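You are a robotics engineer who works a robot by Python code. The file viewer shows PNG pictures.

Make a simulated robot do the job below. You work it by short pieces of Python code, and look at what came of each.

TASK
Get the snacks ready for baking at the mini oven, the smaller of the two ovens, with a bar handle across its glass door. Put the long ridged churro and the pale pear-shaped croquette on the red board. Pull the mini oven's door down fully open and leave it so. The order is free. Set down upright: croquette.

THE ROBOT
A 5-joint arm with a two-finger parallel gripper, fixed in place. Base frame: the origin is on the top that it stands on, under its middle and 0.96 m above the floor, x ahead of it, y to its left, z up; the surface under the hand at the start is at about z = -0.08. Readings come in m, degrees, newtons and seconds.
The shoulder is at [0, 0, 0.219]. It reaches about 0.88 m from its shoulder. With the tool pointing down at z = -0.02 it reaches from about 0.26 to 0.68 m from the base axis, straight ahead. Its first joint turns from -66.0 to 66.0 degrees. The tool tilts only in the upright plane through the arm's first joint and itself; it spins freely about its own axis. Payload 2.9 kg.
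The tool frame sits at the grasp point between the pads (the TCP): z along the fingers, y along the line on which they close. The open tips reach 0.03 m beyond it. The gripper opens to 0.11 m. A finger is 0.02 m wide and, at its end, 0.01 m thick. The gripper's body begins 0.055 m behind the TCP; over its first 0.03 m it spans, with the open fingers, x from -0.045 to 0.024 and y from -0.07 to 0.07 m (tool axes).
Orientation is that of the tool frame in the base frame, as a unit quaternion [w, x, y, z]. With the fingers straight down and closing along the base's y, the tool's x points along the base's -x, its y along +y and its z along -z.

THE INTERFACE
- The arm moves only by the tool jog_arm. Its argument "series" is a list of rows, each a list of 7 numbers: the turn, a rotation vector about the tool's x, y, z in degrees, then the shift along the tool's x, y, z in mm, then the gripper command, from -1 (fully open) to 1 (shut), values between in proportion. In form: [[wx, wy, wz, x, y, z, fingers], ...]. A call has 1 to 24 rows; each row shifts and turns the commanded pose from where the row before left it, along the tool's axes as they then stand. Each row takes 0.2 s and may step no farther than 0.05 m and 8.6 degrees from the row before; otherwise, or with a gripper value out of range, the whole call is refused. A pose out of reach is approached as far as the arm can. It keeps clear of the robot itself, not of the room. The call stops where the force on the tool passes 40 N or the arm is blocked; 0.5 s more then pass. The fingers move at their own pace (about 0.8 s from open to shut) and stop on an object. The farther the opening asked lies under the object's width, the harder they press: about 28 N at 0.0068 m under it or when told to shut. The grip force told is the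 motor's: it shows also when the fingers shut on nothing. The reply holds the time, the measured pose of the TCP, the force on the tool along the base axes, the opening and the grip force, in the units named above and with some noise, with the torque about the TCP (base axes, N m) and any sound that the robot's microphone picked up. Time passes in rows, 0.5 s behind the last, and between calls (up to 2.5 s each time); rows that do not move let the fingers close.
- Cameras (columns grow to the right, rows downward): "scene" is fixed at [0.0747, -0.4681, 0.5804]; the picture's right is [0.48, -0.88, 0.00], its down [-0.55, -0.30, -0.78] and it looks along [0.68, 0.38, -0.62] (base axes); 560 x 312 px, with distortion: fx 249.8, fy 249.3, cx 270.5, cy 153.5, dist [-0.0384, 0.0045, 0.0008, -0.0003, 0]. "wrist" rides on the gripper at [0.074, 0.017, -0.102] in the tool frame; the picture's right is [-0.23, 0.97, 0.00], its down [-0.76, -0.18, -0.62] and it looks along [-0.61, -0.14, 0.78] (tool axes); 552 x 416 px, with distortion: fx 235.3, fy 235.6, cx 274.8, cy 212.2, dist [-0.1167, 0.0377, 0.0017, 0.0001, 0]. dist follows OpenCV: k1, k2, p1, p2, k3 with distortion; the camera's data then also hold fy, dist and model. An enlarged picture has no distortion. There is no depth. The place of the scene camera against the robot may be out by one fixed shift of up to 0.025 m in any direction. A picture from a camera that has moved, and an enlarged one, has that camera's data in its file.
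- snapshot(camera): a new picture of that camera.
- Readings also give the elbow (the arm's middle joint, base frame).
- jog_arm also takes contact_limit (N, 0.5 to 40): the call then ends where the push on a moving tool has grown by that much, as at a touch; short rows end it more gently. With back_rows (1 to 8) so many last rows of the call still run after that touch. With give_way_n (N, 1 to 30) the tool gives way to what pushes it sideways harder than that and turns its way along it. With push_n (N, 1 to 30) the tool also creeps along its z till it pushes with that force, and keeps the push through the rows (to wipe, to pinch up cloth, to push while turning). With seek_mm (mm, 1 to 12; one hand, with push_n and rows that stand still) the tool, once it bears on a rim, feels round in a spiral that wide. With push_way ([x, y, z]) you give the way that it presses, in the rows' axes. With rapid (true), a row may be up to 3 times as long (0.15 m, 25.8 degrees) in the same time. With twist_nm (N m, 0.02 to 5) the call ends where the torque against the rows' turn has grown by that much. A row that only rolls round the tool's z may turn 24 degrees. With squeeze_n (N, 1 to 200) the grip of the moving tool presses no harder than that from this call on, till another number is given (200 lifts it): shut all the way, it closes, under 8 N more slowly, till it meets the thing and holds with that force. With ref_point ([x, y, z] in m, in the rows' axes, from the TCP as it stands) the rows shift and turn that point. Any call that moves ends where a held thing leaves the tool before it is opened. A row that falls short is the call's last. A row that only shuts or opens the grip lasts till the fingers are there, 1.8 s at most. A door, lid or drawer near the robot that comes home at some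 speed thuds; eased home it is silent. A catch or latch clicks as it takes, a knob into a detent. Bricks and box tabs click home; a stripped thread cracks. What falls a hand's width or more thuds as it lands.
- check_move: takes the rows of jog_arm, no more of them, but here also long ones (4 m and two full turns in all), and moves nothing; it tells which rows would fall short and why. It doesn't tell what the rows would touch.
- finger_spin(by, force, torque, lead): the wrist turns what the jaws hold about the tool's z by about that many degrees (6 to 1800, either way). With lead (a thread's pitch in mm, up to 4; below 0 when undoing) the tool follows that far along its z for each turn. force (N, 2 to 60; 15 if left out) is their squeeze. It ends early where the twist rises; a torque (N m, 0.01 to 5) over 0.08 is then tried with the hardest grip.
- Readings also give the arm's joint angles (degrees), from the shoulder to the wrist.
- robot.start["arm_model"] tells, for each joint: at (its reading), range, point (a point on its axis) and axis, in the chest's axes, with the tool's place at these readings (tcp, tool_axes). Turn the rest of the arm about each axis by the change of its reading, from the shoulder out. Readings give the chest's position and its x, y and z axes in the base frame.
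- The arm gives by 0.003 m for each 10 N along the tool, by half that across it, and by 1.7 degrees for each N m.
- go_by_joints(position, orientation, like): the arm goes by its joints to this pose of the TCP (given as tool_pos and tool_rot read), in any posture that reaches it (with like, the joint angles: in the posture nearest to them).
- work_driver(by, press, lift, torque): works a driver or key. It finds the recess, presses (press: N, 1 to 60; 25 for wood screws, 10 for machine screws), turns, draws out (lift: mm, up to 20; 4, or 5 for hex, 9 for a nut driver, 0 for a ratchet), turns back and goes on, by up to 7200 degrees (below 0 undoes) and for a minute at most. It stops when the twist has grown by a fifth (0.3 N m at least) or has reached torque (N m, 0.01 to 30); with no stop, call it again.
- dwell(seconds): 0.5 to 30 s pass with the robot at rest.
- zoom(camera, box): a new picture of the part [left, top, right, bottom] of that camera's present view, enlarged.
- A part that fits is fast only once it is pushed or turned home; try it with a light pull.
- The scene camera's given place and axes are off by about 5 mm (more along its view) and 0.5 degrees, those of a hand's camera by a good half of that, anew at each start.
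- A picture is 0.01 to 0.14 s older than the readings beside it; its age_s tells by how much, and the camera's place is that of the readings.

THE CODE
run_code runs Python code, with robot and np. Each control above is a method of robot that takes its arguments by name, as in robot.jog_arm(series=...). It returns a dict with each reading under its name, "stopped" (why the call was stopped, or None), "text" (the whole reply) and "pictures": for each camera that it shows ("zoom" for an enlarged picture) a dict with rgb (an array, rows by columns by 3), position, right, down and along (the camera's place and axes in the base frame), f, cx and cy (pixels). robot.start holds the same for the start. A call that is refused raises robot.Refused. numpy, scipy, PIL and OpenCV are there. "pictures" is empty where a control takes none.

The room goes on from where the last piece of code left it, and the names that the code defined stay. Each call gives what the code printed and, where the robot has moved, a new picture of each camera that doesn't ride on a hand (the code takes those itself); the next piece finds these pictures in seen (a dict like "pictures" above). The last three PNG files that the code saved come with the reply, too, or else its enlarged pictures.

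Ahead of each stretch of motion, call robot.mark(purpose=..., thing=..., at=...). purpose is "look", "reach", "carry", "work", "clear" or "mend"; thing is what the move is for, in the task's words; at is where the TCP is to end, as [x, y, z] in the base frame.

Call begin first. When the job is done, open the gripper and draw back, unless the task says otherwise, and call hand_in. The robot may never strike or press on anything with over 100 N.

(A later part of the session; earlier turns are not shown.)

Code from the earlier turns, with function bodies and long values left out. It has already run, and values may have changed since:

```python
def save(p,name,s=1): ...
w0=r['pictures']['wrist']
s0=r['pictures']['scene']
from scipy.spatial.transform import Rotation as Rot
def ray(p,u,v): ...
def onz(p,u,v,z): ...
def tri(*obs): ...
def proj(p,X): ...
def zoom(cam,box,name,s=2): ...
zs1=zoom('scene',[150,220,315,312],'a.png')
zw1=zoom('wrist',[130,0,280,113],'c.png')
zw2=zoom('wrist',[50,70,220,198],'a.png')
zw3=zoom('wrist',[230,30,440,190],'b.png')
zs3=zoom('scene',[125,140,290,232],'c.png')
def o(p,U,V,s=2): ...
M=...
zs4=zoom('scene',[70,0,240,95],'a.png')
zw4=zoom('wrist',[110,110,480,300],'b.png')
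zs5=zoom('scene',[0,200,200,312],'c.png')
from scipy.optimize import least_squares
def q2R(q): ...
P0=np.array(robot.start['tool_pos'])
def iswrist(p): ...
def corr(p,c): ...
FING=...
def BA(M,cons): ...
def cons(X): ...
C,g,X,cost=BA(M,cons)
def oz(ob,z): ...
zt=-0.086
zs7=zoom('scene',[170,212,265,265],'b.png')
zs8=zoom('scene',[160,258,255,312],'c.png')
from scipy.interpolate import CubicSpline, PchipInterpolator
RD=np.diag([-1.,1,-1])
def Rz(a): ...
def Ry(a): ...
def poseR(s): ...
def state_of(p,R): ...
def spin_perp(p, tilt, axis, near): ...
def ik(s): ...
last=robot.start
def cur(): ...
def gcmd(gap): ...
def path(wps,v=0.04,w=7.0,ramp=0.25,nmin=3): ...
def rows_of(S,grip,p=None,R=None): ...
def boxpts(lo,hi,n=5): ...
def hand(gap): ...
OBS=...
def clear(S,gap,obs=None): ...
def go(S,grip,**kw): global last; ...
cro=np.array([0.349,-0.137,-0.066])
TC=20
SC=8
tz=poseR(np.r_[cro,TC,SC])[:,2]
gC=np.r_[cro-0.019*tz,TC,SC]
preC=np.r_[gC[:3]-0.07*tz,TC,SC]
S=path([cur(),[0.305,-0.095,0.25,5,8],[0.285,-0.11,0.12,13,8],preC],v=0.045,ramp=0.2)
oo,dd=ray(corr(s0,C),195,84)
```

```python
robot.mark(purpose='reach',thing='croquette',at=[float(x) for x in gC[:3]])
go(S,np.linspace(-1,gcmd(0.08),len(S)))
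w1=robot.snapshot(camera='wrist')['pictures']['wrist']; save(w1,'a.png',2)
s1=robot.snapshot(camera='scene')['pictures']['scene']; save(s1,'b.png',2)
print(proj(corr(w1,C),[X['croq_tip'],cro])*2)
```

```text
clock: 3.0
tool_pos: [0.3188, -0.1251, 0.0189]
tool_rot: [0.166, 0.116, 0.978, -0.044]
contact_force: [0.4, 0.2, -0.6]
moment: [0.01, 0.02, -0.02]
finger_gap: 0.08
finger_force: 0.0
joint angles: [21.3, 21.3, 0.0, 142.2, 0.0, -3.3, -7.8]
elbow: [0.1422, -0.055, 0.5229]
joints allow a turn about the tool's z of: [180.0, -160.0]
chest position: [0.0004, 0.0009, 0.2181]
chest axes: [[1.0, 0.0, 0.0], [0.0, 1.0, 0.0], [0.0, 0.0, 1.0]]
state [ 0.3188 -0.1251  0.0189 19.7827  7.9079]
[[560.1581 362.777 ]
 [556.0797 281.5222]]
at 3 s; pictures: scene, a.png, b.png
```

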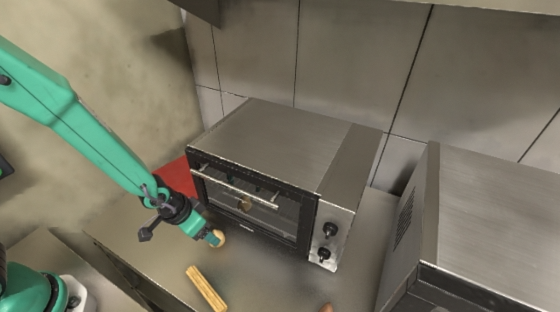

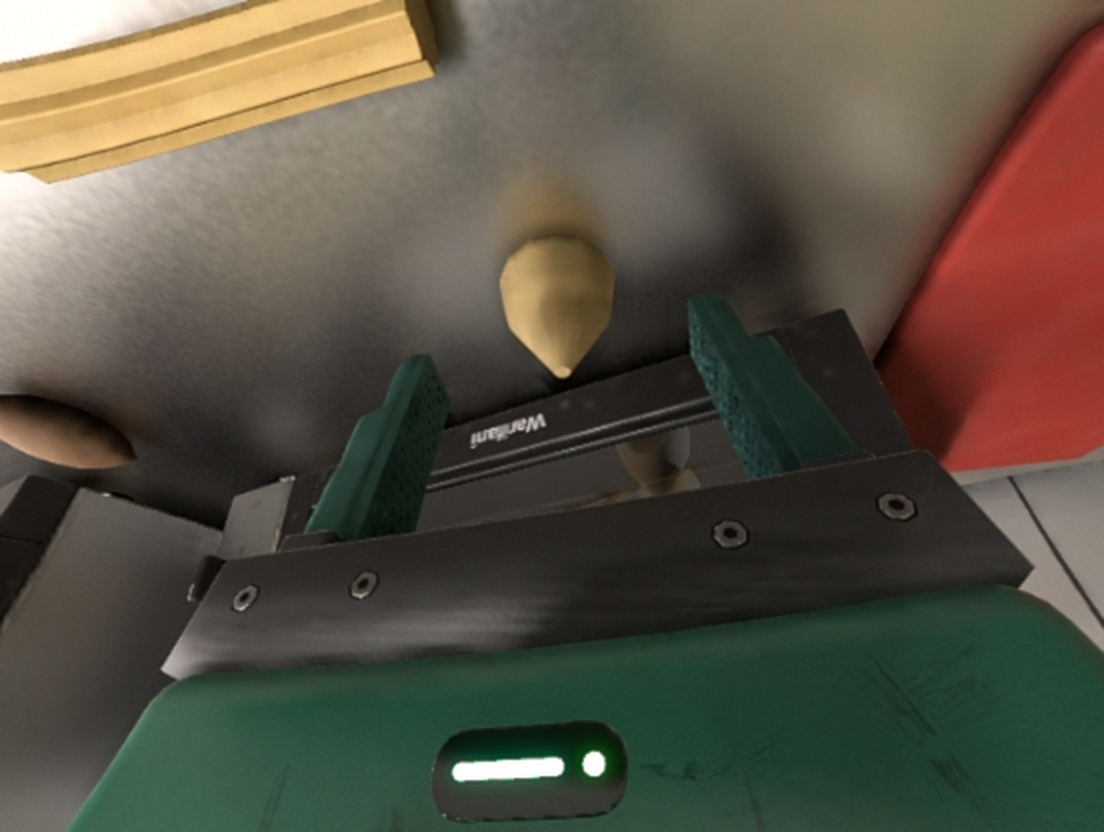

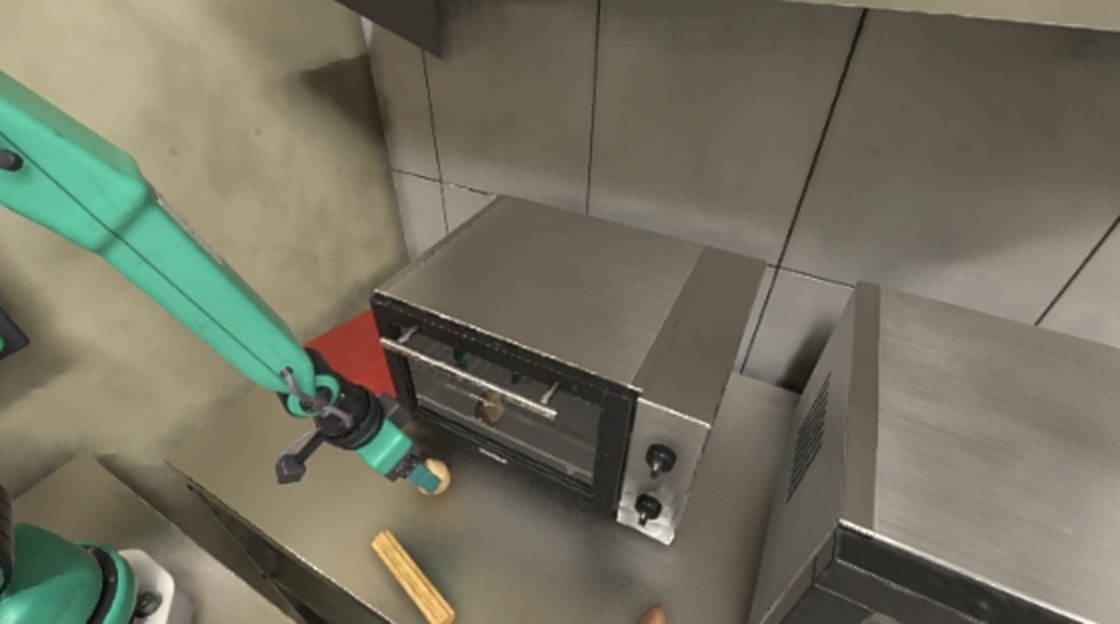

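```python
zw5=zoom('wrist',[210,100,345,202],'a.png')
zw6=zoom('wrist',[400,0,552,200],'b.png')
zw7=zoom('wrist',[0,0,240,120],'c.png')
print(w1['position'],zw5['position'],zw6['position'],zw7['position'])
r=robot.snapshot(camera='scene'); print(r['text'])
```

```text
a.png (417, 552, 3) 923.8 264.7 457.3
b.png (417, 552, 3) 443.8 -35.3 441.0
c.png (417, 552, 3) 488.2 625.7 488.2
[ 0.2246 -0.0809  0.0899] [ 0.2246 -0.0809  0.0899] [ 0.2246 -0.0809  0.0899] [ 0.2246 -0.0809  0.0899]
taken
at 3 s; pictures: a.png, b.png, c.png
```

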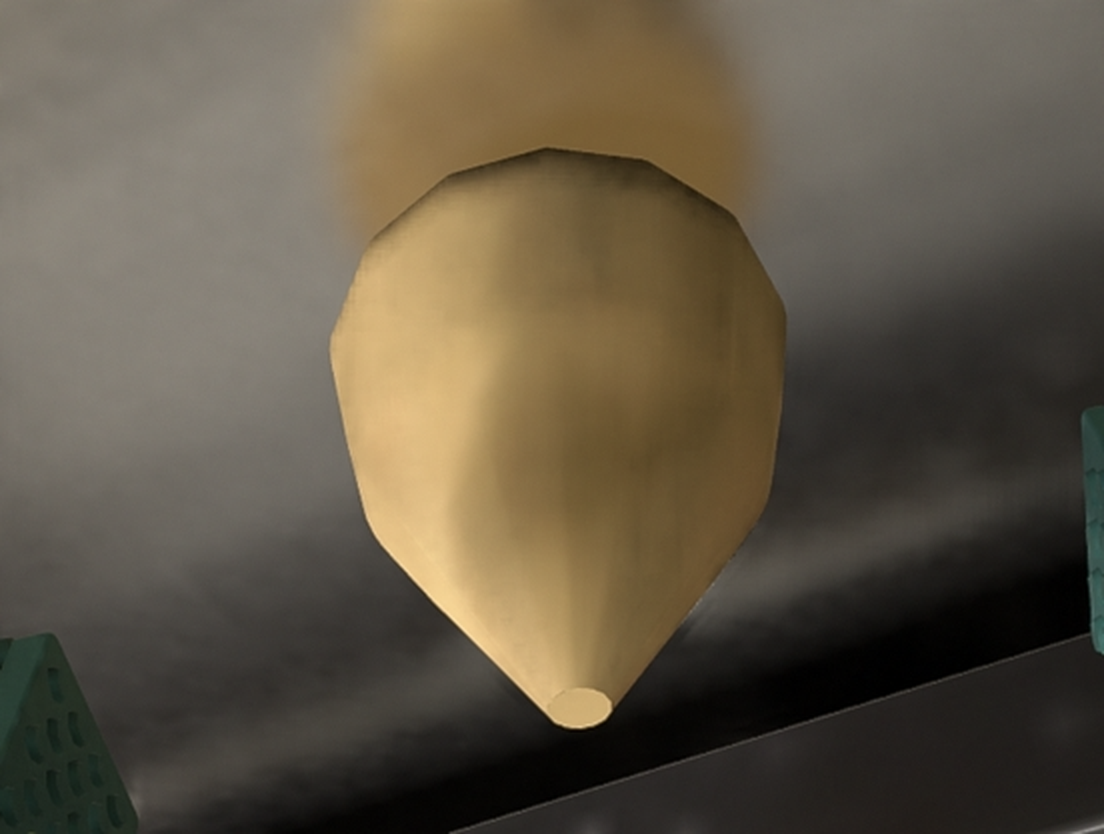

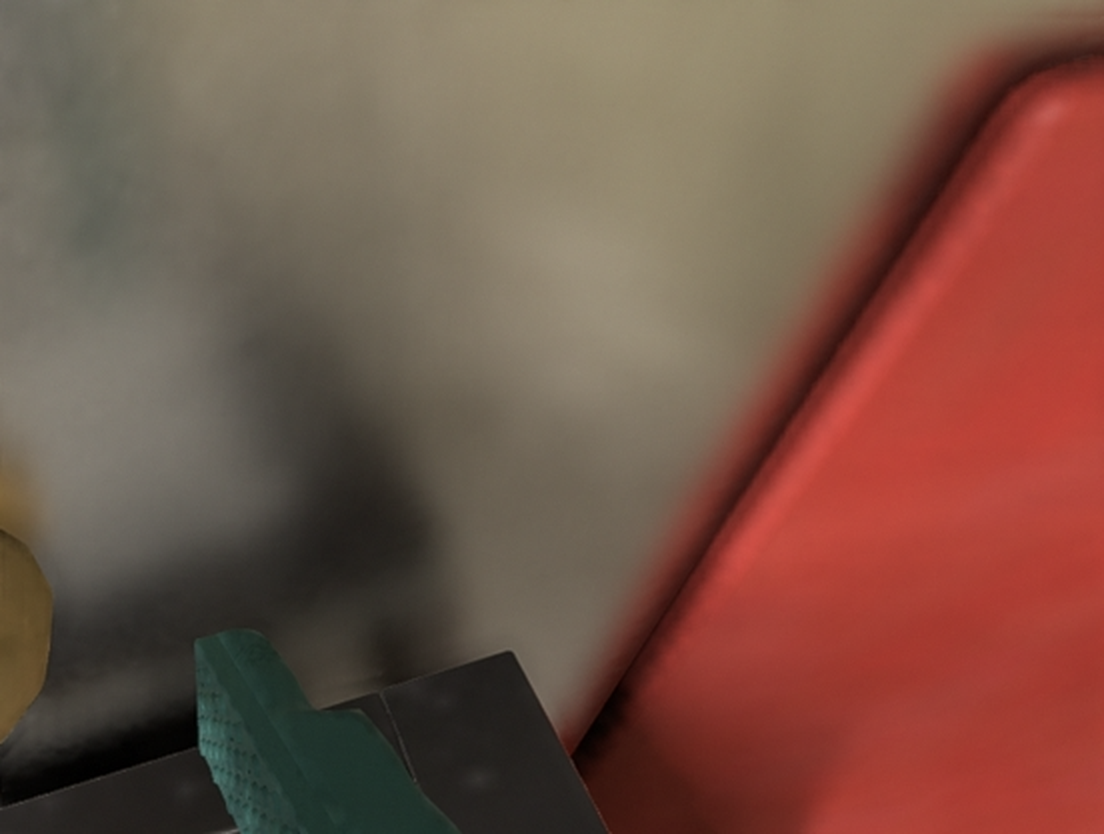

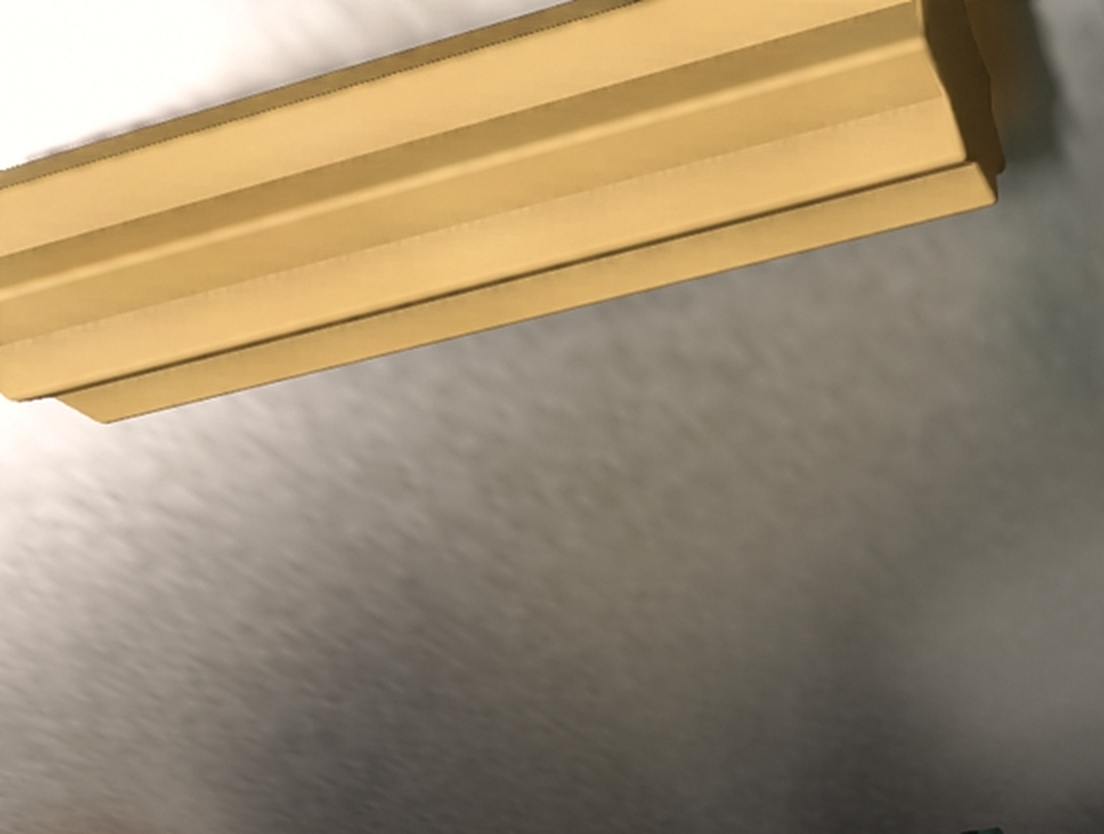

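```python
M['croq_tip']=[o(zs7,527,211),o(zw1,772,523),o(zw5,579,707)]
M['door_BL'].append(o(zw6,512,651)); M['door_BL_seam'].append(o(zw6,381,691))
M['board_near'].append(o(zw6,1055,100))
M['churro_L_top']=[o(zs8,384,91),o(zw1,697,113),o(zw7,967,158)]
M['churro_R_top']=[o(zs8,752,561),o(zw1,210,88),o(zw7,12,400)]
M['churro_L_top2']=[o(zs8,342,123),o(zw1,695,64),o(zw7,922,42)]
M['churro_R_top2']=[o(zs8,707,599),o(zw1,199,40)]
M['churro_L_side']=[o(zs8,415,85),o(zw1,704,153),o(zw7,996,202)]
M['churro_R_side']=[o(zs8,783,550),o(zw1,228,124),o(zw7,104,423)]
M['churro_L_side2']=[o(zs8,321,160),o(zw1,697,38)]
C,g,X,cost=BA(M,cons)
print(C[:3],np.degrees(C[3:6]),C[6:9],np.degrees(C[9:]),g,cost)
for k in X: print(k,X[k])
# croquette profile
ax=X['croq_tip']
for U,V in [(331,346),(786,316),(370,526),(768,502),(375,238),(735,213),(547,148)]:
    p,u,v=o(zw5,U,V); oo,dd=ray(corr(p,C),u,v)
    t=(ax[:2]-oo[:2])@dd[:2]/(dd[:2]@dd[:2]); Q=oo+t*dd; print(U,V,Q,np.linalg.norm(Q[:2]-ax[:2]))
```

```text
[-0.0036  0.0091  0.0148] [-0.069  -0.2117  0.3939] [-0.0022 -0.0005  0.0004] [-0.0821 -0.1094 -0.0415] [0.0097 0.0565 0.0299] 10.539857356315181
croq_tip [ 0.3487 -0.1364 -0.017 ]
churro_L_top [ 0.2526 -0.1299 -0.0527]
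churro_R_top [ 0.2149 -0.2634 -0.0528]
bar_L [ 0.3727 -0.0806  0.1594]
bar_R [ 0.3717 -0.3171  0.1601]
postL_base [ 0.4104 -0.1006  0.1585]
postR_base [ 0.4105 -0.2961  0.1583]
door_TL_front [ 0.413  -0.025   0.1751]
door_TR_front [ 0.4137 -0.3806  0.1752]
door_TL_seam [ 0.4123 -0.0522  0.1757]
door_TR_seam [ 0.4123 -0.3518  0.176 ]
door_BL [ 0.4126 -0.0249 -0.057 ]
door_BL_seam [ 0.4125 -0.0522 -0.0569]
board_near [ 0.3417  0.0438 -0.0685]
board_left [ 0.4024  0.2705 -0.0684]
top_FL [ 0.4285 -0.0219  0.1788]
churro_L_top2 [ 0.2424 -0.1271 -0.0517]
churro_R_top2 [ 0.2053 -0.2603 -0.0526]
churro_L_side [ 0.2594 -0.1322 -0.0605]
churro_R_side [ 0.2217 -0.2656 -0.0601]
churro_L_side2 [ 0.2362 -0.1251 -0.0604]
331 346 [ 0.3354 -0.1566 -0.0629] 0.024223181853221917
786 316 [ 0.3541 -0.1131 -0.0631] 0.023871498825654234
370 526 [ 0.3384 -0.1532 -0.0385] 0.01973080911593792
768 502 [ 0.3537 -0.1175 -0.0386] 0.019567614471855274
375 238 [ 0.3383 -0.1533 -0.0813] 0.019913008415744372
735 213 [ 0.3538 -0.1169 -0.0815] 0.020080371597373727
547 148 [ 0.3486 -0.1366 -0.0989] 0.00029608301417356666
at 3 s; pictures: none, as the robot has not moved
```

```python
OBS['counter']=([.18,-1,-.2],[.8,.263,-.08])
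cro=np.array([0.3487,-0.1364,-0.063])
tz=poseR(np.r_[cro,TC,SC])[:,2]
gC=np.r_[cro-0.020*tz,TC,SC]; print(gC)
robot.mark(purpose='reach',thing='croquette',at=[float(x) for x in gC[:3]])
S=path([cur(),gC],v=0.02,ramp=0.3)
S=np.r_[S,[gC]]
go(S,[gcmd(0.08)]*(len(S)-1)+[1],squeeze_n=10)
w2=robot.snapshot(camera='wrist')['pictures']['wrist']; save(w2,'a.png',2)
z=zoom('scene',[150,190,290,270],'b.png')
```

```text
[ 0.3423 -0.1339 -0.0442 20.      8.    ]
clock: 7.3
tool_pos: [0.3455, -0.1343, -0.0442]
tool_rot: [0.168, 0.115, 0.978, -0.044]
contact_force: [0.3, 0.1, -0.2]
moment: [-0.02, 0.0, 0.02]
finger_gap: 0.0474
finger_force: 8.4
joint angles: [21.4, 36.3, 0.0, 135.8, 0.0, -12.2, -8.0]
elbow: [0.2089, -0.0802, 0.4753]
joints allow a turn about the tool's z of: [180.0, -160.0]
chest position: [0.0004, 0.0009, 0.2181]
chest axes: [[1.0, 0.0, 0.0], [0.0, 1.0, 0.0], [0.0, 0.0, 1.0]]
state [ 0.3455 -0.1343 -0.0442 20.0034  7.8373]
b.png (312, 560, 3) 950.8 475.3 -139.5
at 7 s; pictures: scene, a.png, b.png
```

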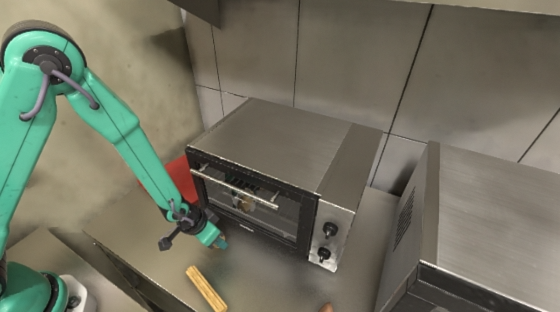

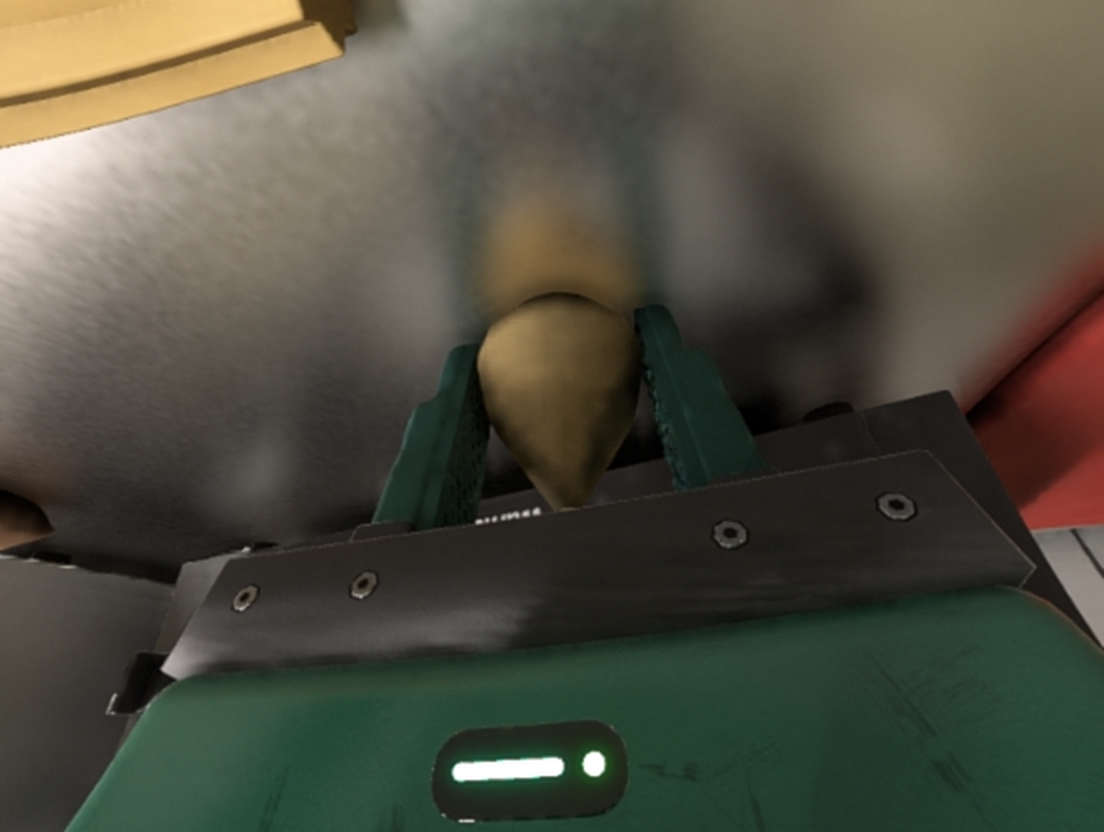

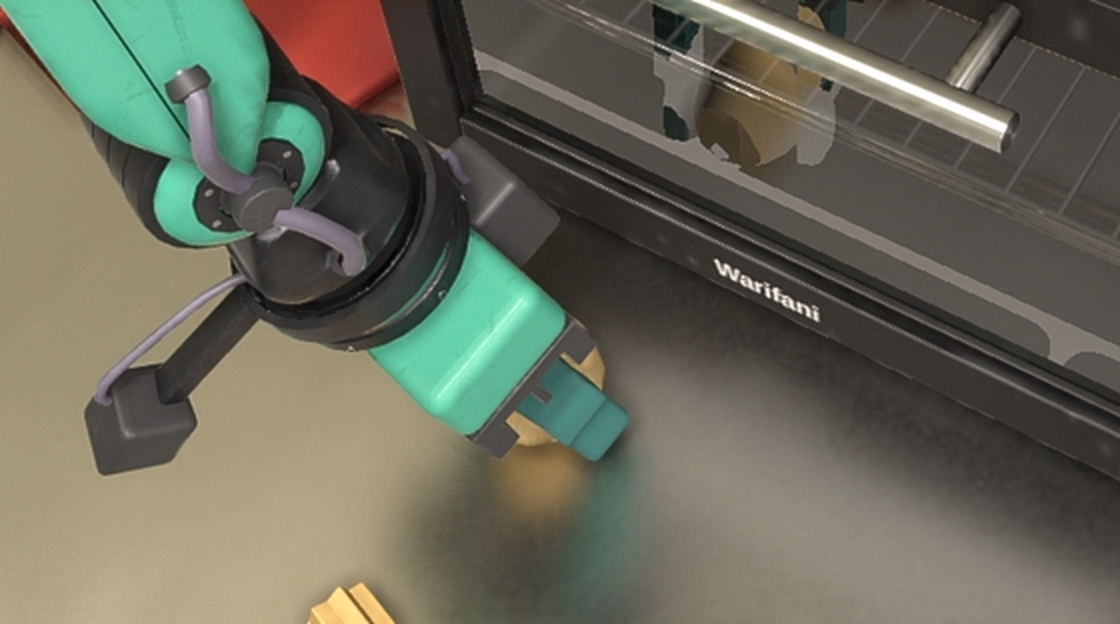

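```python
gC_meas=cur()
B0=np.array([0.3417,0.0438]); ba=np.array([0.966,-0.259]); bb=np.array([0.259,0.966])
cP=np.r_[B0+0.15*ba+0.125*bb,-0.063+0.011]
pC=np.r_[cP-0.02*poseR(np.r_[cP,TC,SC])[:,2],TC,-10]; print(pC)
ab=pC.copy(); ab[2]+=0.012
S=path([cur(),[0.328,-0.118,0.005,TC,8],[0.338,0.0,0.025,TC,2],[0.40,0.09,0.025,TC,-5],[pC[0]-0.012,pC[1]-0.003,0.008,TC,-10],ab],v=0.04,ramp=0.22)
print(len(S),clear(S,0.048)); print(np.array([ik(s) for s in S]).round(0).max(0))
ck=robot.check_move(series=rows_of(S,1))['text']; print(ck)
cl=clear(S,0.048)
if 'every row' in ck and cl['oven'][0]>0.02:
    robot.mark(purpose='carry',thing='croquette',at=[float(x) for x in pC[:3]])
    go(S,1)
    w3=robot.snapshot(camera='wrist')['pictures']['wrist']; save(w3,'a.png',2)
    z=zoom('scene',[120,130,260,220],'b.png')
```

```text
[  0.5123   0.1241  -0.0332  20.     -10.    ]
14 {'oven': (0.021, 'body', 7), 'bar': (0.024, 'body', 5), 'wall': (0.098, 'body', 13), 'counter': (0.008, 'fing', 0), 'stand': (0.101, 'cam', 1), 'big': (0.356, 'body', 0)}
[ 21.  44. 144.  13.  10.]
every row is in reach
clock: 10.6
tool_pos: [0.5098, 0.1237, -0.024]
tool_rot: [0.172, -0.032, 0.984, 0.035]
contact_force: [0.3, -0.7, -0.2]
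moment: [-0.01, -0.03, 0.02]
finger_gap: 0.0473
finger_force: 8.2
joint angles: [-13.7, 44.1, 0.0, 105.5, 0.0, 10.2, 9.9]
elbow: [0.2479, 0.0612, 0.4413]
joints allow a turn about the tool's z of: [160.0, -180.0]
chest position: [0.0004, 0.0009, 0.2181]
chest axes: [[1.0, 0.0, 0.0], [0.0, 1.0, 0.0], [0.0, 0.0, 1.0]]
state [ 0.5098  0.1237 -0.024  20.2173 -9.8967]
b.png (312, 560, 3) 851.1 558.1 81.4
at 11 s; pictures: scene, a.png, b.png
```

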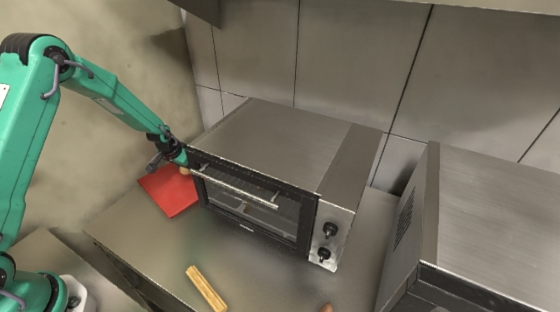

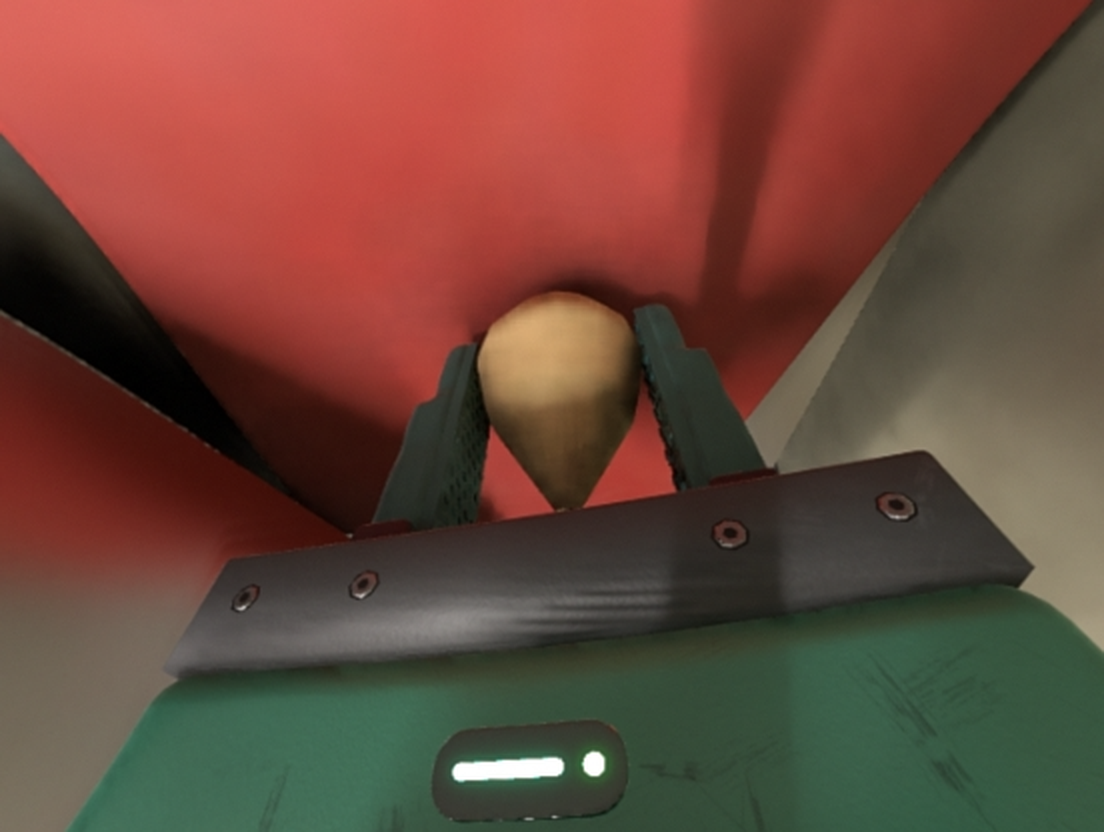

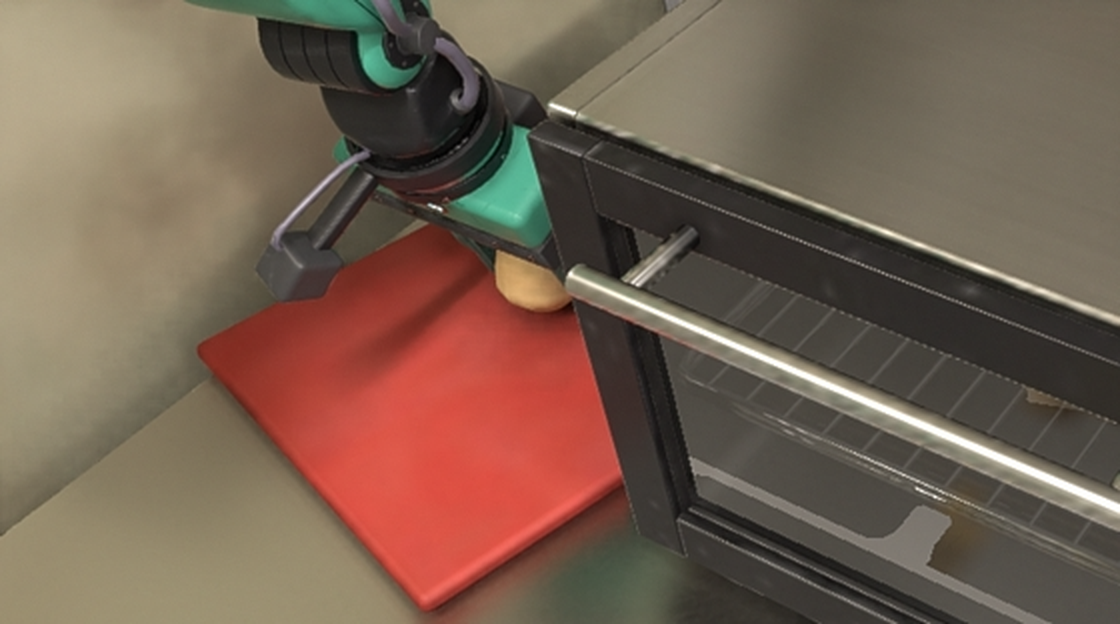

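```python
c=cur()
S=np.array([c+[0,0,-d,0,0] for d in (0.003,0.006,0.008,0.010,0.012,0.014,0.016)])
go(S,1,contact_limit=2.5)
w4=robot.snapshot(camera='wrist')['pictures']['wrist']; save(w4,'a.png',2)
```

```text
clock: 12.2
tool_pos: [0.5082, 0.1232, -0.0321]
tool_rot: [0.172, -0.032, 0.984, 0.035]
contact_force: [0.1, 0.5, -0.1]
moment: [-0.01, 0.04, 0.01]
finger_gap: 0.0473
finger_force: 8.4
joint angles: [-13.7, 45.1, 0.0, 105.5, 0.0, 9.1, 9.9]
elbow: [0.2532, 0.0671, 0.4383]
joints allow a turn about the tool's z of: [160.0, -180.0]
chest position: [0.0004, 0.0009, 0.2181]
chest axes: [[1.0, 0.0, 0.0], [0.0, 1.0, 0.0], [0.0, 0.0, 1.0]]
stopped in row 6: the force on the tool changed by as much as was asked; the commanded pose now lies on the row's line, as far along as the tool got
state [ 0.5082  0.1232 -0.0321 20.2173 -9.8856]
at 12 s; pictures: scene, a.png
```

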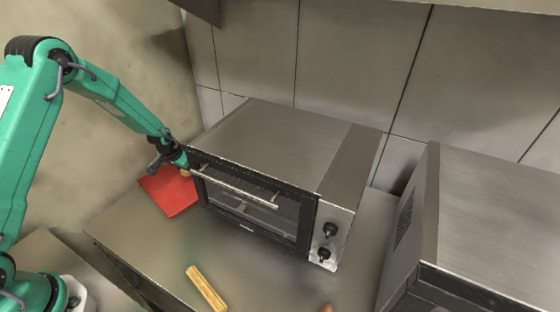

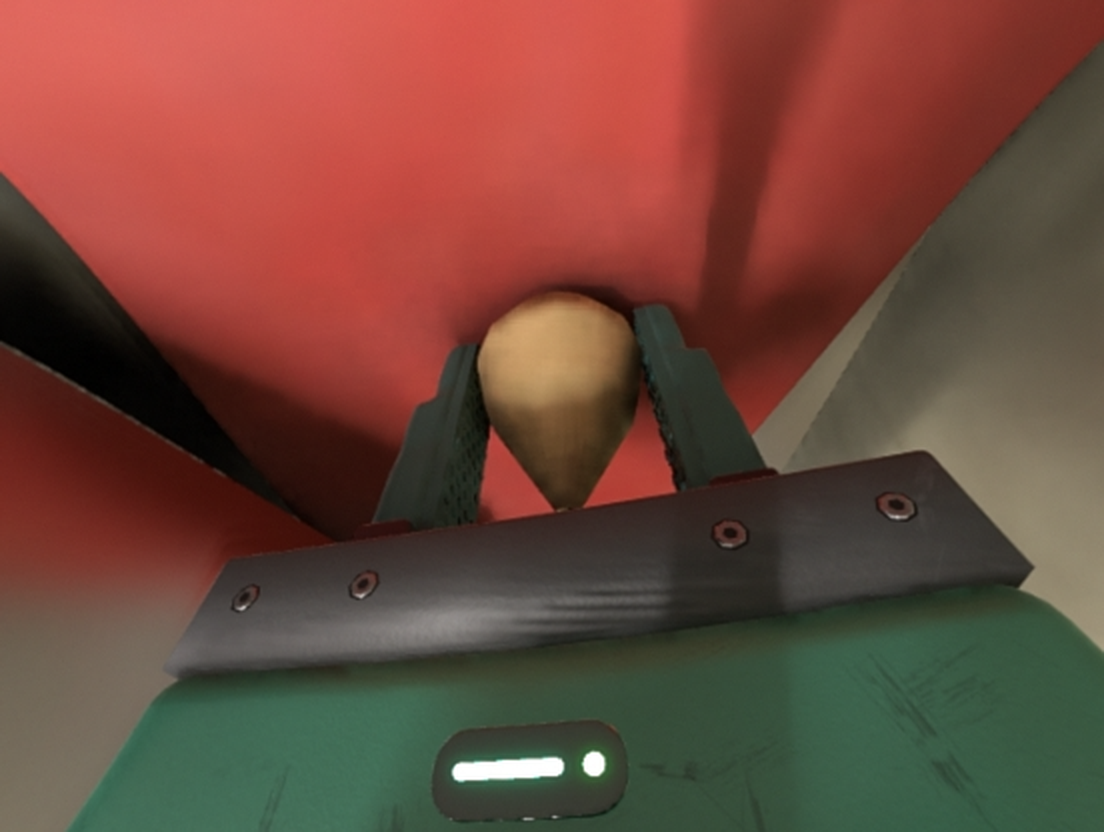

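```python
c=cur(); tz=poseR(c)[:,2]
up=np.r_[c[:3]-0.075*tz,c[3],c[4]]
robot.mark(purpose='clear',thing='croquette',at=[float(x) for x in up[:3]])
last=robot.jog_arm(series=[[0,0,0,0,0,0,gcmd(0.072)]]); print(last['text'])
w5=robot.snapshot(camera='wrist')['pictures']['wrist']; save(w5,'a.png',2)
chu=np.array([0.229,-0.1954,-0.046]); cax=np.array([0.272,0.962,0])
sp=spin_perp(chu,0,cax,-60); gH=np.r_[chu,0,sp]; preH=gH+[0,0,0.06,0,0]; print(gH)
S=path([cur(),up,[0.40,0.085,0.075,14,-20],[0.305,-0.01,0.075,6,-40],[0.24,-0.17,0.055,0,sp+3],preH],v=0.045,ramp=0.2)
print(len(S),clear(S,0.072)); print(np.array([ik(s) for s in S]).round(0).max(0)); print(S)
print(robot.check_move(series=rows_of(S,gcmd(0.072)))['text'])
```

```text
clock: 12.7
tool_pos: [0.5082, 0.1231, -0.0321]
tool_rot: [0.172, -0.032, 0.984, 0.035]
contact_force: [0.0, 0.2, 0.1]
mean force: [0.27, 0.16, 0.2]
moment: [0.01, 0.02, -0.02]
finger_gap: 0.0721
finger_force: 0.0
joint angles: [-13.6, 45.1, 0.0, 105.5, 0.0, 9.1, 9.9]
elbow: [0.2532, 0.0671, 0.4383]
joints allow a turn about the tool's z of: [160.0, -180.0]
chest position: [0.0004, 0.0009, 0.2181]
chest axes: [[1.0, 0.0, 0.0], [0.0, 1.0, 0.0], [0.0, 0.0, 1.0]]
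[  0.229   -0.1954  -0.046    0.     -65.3146]
23 {'oven': (0.02, 'body', 6), 'bar': (0.015, 'body', 14), 'wall': (0.099, 'body', 0), 'counter': (0.018, 'fing', 0), 'stand': (0.06, 'fing', 22), 'big': (0.303, 'body', 22)}
[ 40.  44. 141.  29.  65.]
[[  0.5077   0.1231  -0.0272  20.2173  -9.8756]
 [  0.5053   0.1227  -0.0127  20.2173  -9.8761]
 [  0.4985   0.1211   0.0106  20.2173  -9.8784]
 [  0.4818   0.1168   0.0397  20.2086  -9.8989]
 [  0.4473   0.1056   0.0623  18.0313 -13.2042]
 [  0.4102   0.0903   0.0741  14.8439 -18.4332]
 [  0.3805   0.0721   0.075   12.4261 -23.2839]
 [  0.3576   0.053    0.075   10.5287 -27.6753]
 [  0.3386   0.0338   0.075    8.9229 -31.7205]
 [  0.3225   0.0148   0.075    7.5376 -35.4673]
 [  0.3089  -0.004    0.075    6.3428 -38.9443]
 [  0.2976  -0.0229   0.0749   5.3044 -42.1588]
 [  0.2882  -0.042    0.0742   4.3363 -45.1415]
 [  0.2799  -0.0612   0.073    3.4265 -47.9726]
 [  0.2723  -0.0807   0.0714   2.5732 -50.7051]
 [  0.2651  -0.1003   0.0693   1.7807 -53.3767]
 [  0.2581  -0.1203   0.0666   1.0633 -56.0162]
 [  0.251   -0.1407   0.063    0.4565 -58.6445]
 [  0.2437  -0.1607   0.0581   0.0618 -61.162 ]
 [  0.2372  -0.1767   0.05     0.     -63.1337]
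 [  0.2323  -0.1879   0.0313   0.     -64.4687]
 [  0.2298  -0.1936   0.0183   0.     -65.1152]
 [  0.229   -0.1954   0.014    0.     -65.3146]]
every row is in reach
at 13 s; pictures: scene, a.png
```

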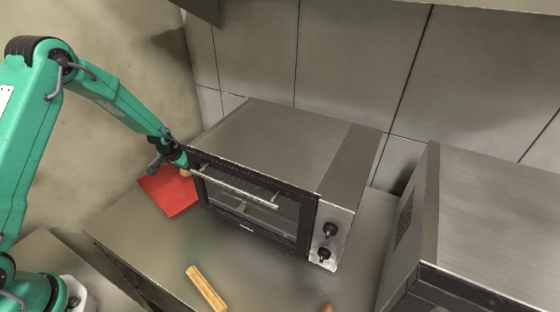

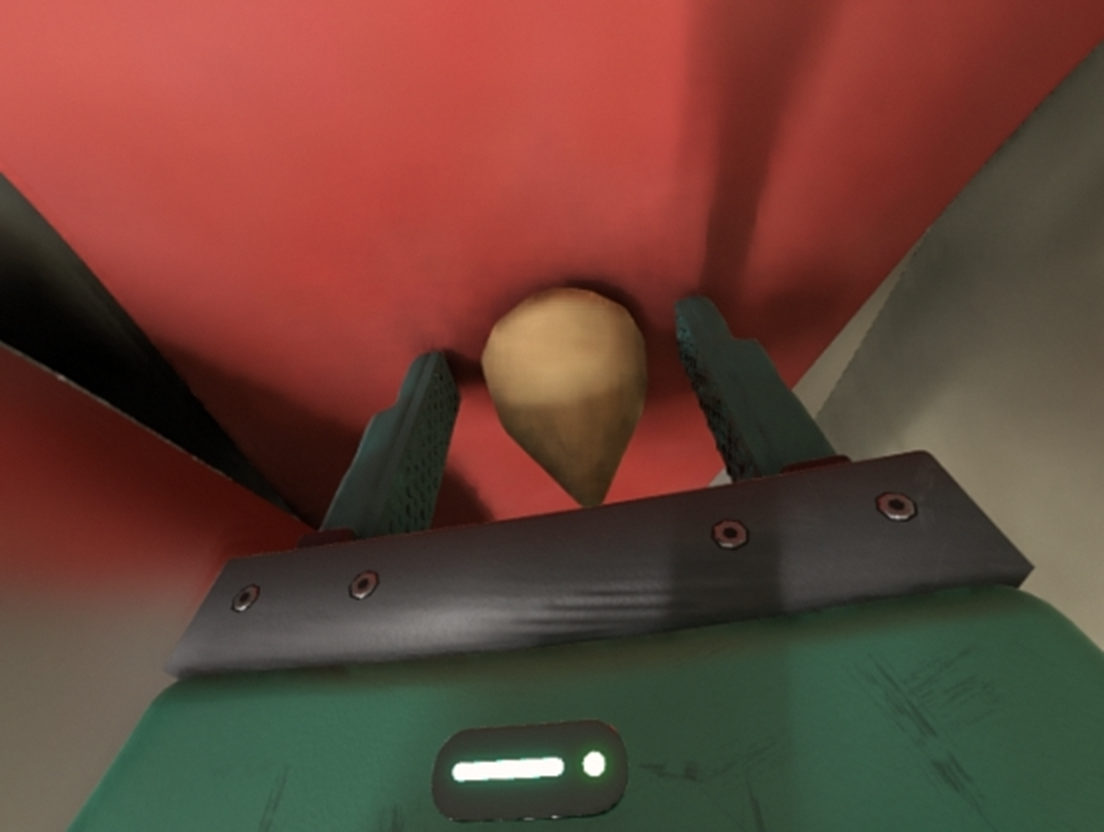

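```python
r=robot.snapshot(camera='wrist'); w6=r['pictures']['wrist']; save(w6,'a.png',2)
zw8=zoom('wrist',[200,130,370,270],'b.png')
z=zoom('scene',[150,145,230,195],'c.png')
```

```text
b.png (417, 552, 3) 681.2 244.6 246.0
c.png (312, 560, 3) 1542.1 780.5 53.1
at 13 s; pictures: a.png, b.png, c.png
```

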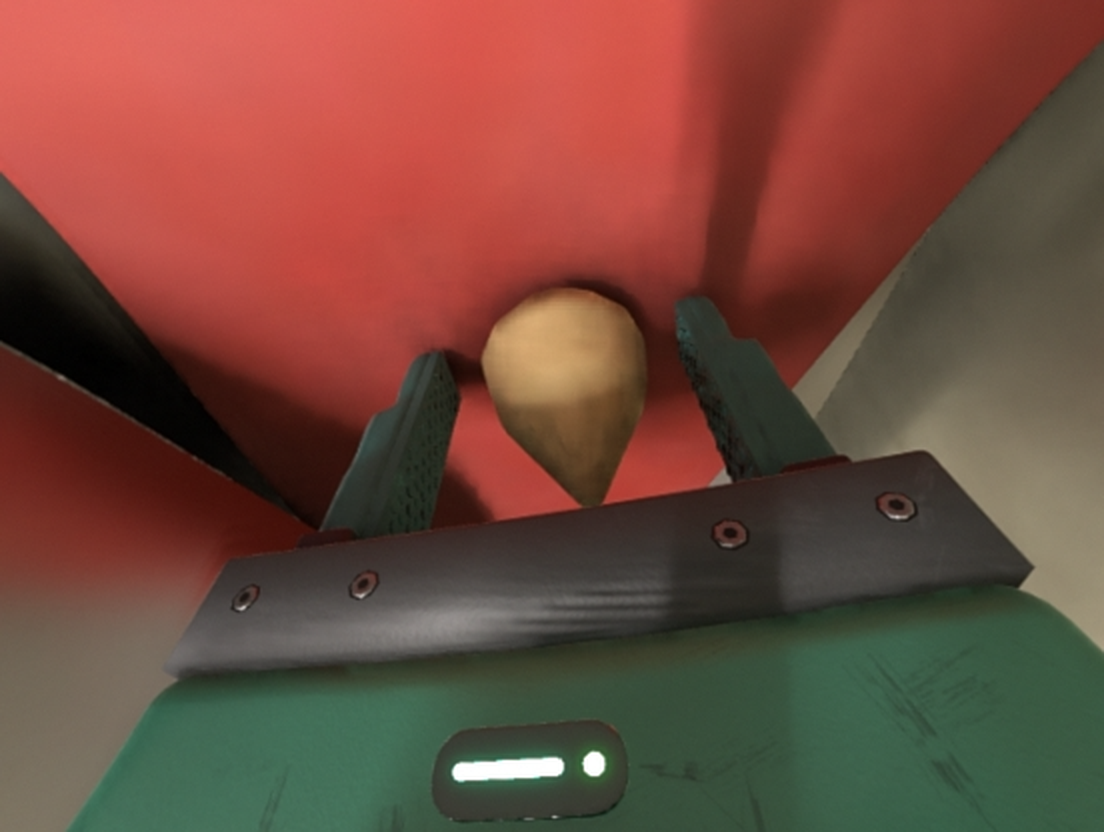

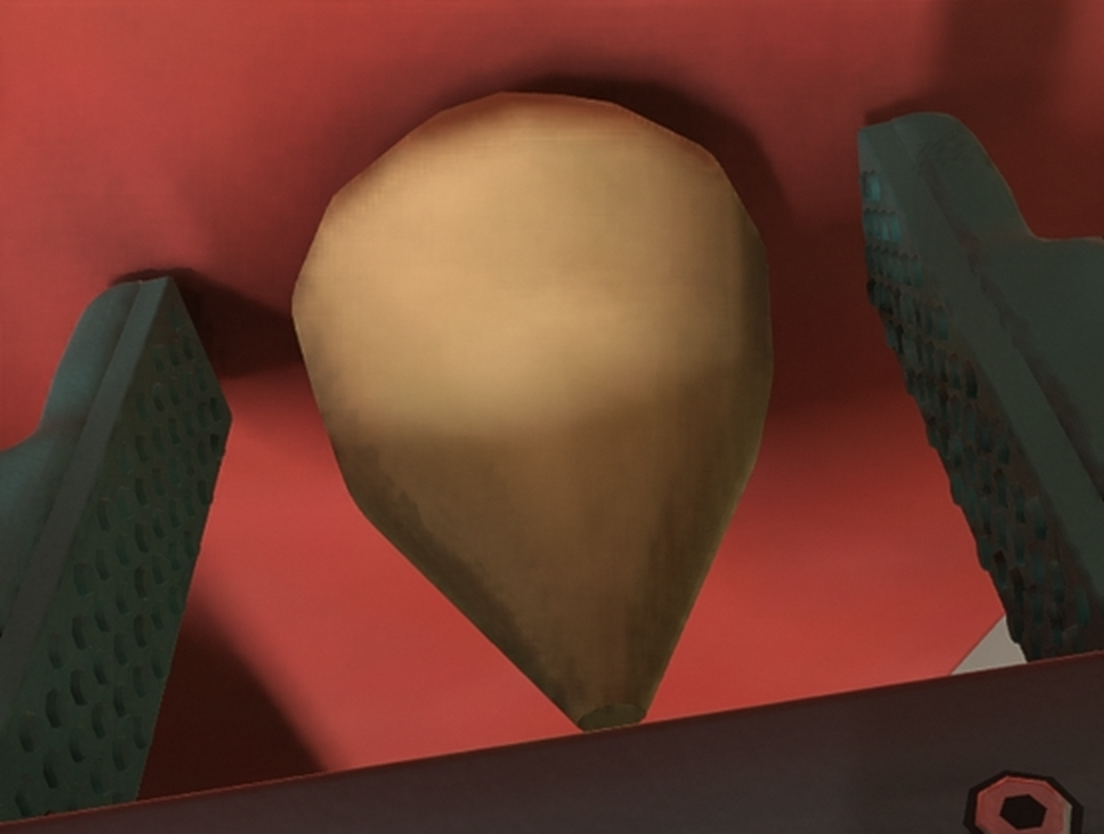

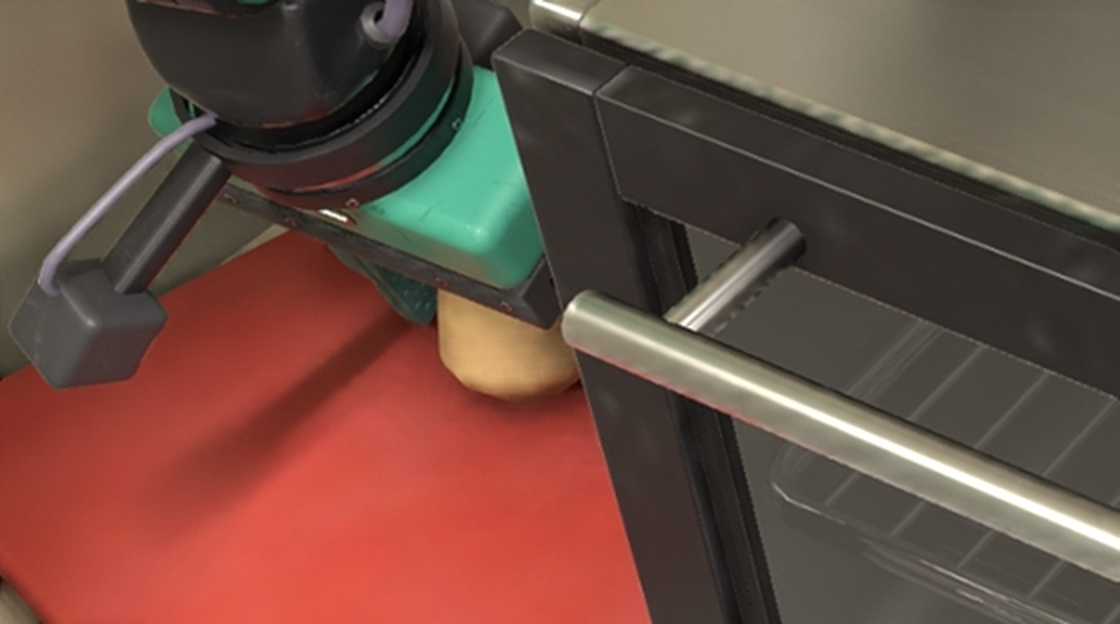

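```python
print('belly',(oz(o(zw8,292,310),-0.052)+oz(o(zw8,767,262),-0.052))/2,'tip',oz(o(zw8,612,717),-0.006))
S=path([cur(),up,[0.39,0.095,0.055,13,-18],[0.285,0.0,0.055,3,-38],[0.235,-0.16,0.045,0,sp+5],preH],v=0.045,w=8,ramp=0.2)
print(len(S),clear(S,0.072)); print(np.array([ik(s) for s in S]).round(0).max(0))
print(robot.check_move(series=rows_of(S,gcmd(0.072)))['text'])
```

```text
belly [ 0.5117  0.1279 -0.052 ] tip [ 0.5164  0.1274 -0.006 ]
22 {'oven': (0.035, 'body', 6), 'bar': (0.028, 'body', 13), 'wall': (0.099, 'body', 0), 'counter': (0.018, 'fing', 0), 'stand': (0.06, 'fing', 21), 'big': (0.303, 'body', 21)}
[ 40.  44. 144.  25.  65.]
every row is in reach
at 13 s; pictures: scene
```

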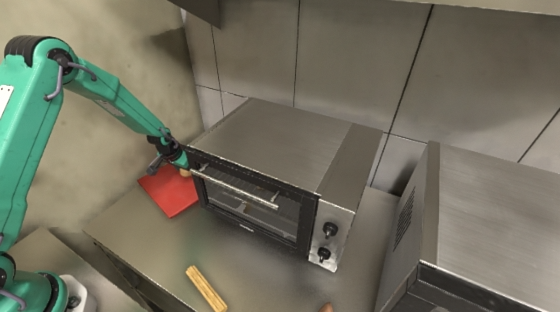

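```python
robot.mark(purpose='reach',thing='churro',at=[float(x) for x in gH[:3]])
G=np.r_[[gcmd(0.072)]*8,[gcmd(0.058)]*(len(S)-8)]
go(S,G)
w7=robot.snapshot(camera='wrist')['pictures']['wrist']; save(w7,'a.png',2)
z=zoom('scene',[130,140,230,220],'b.png')
for k in X:
    if 'churro' in k: print(k,proj(corr(w7,C),X[k])*2+.5)
```

```text
clock: 17.5
tool_pos: [0.2309, -0.1949, 0.0159]
tool_rot: [-0.002, 0.796, 0.605, -0.001]
contact_force: [-0.1, -0.3, 0.2]
moment: [0.03, -0.01, 0.03]
finger_gap: 0.0573
finger_force: 0.0
joint angles: [40.2, 21.9, 0.0, 137.2, 0.0, 21.2, 65.3]
elbow: [0.1176, -0.0993, 0.5247]
joints allow a turn about the tool's z of: [100.0, -230.0]
chest position: [0.0004, 0.0009, 0.2181]
chest axes: [[1.0, 0.0, 0.0], [0.0, 1.0, 0.0], [0.0, 0.0, 1.0]]
state [  0.2309  -0.1949   0.0159  -0.2487 -65.3595]
b.png (312, 560, 3) 959.0 631.2 52.6
churro_L_top [[519.3507 101.735 ]]
churro_R_top [[595.4302 434.9609]]
churro_L_top2 [[486.8299 111.2558]]
churro_R_top2 [[574.5415 438.1278]]
churro_L_side [[542.5356  95.9364]]
churro_R_side [[609.0713 423.1001]]
churro_L_side2 [[470.7698 113.9141]]
at 17 s; pictures: scene, a.png, b.png
```

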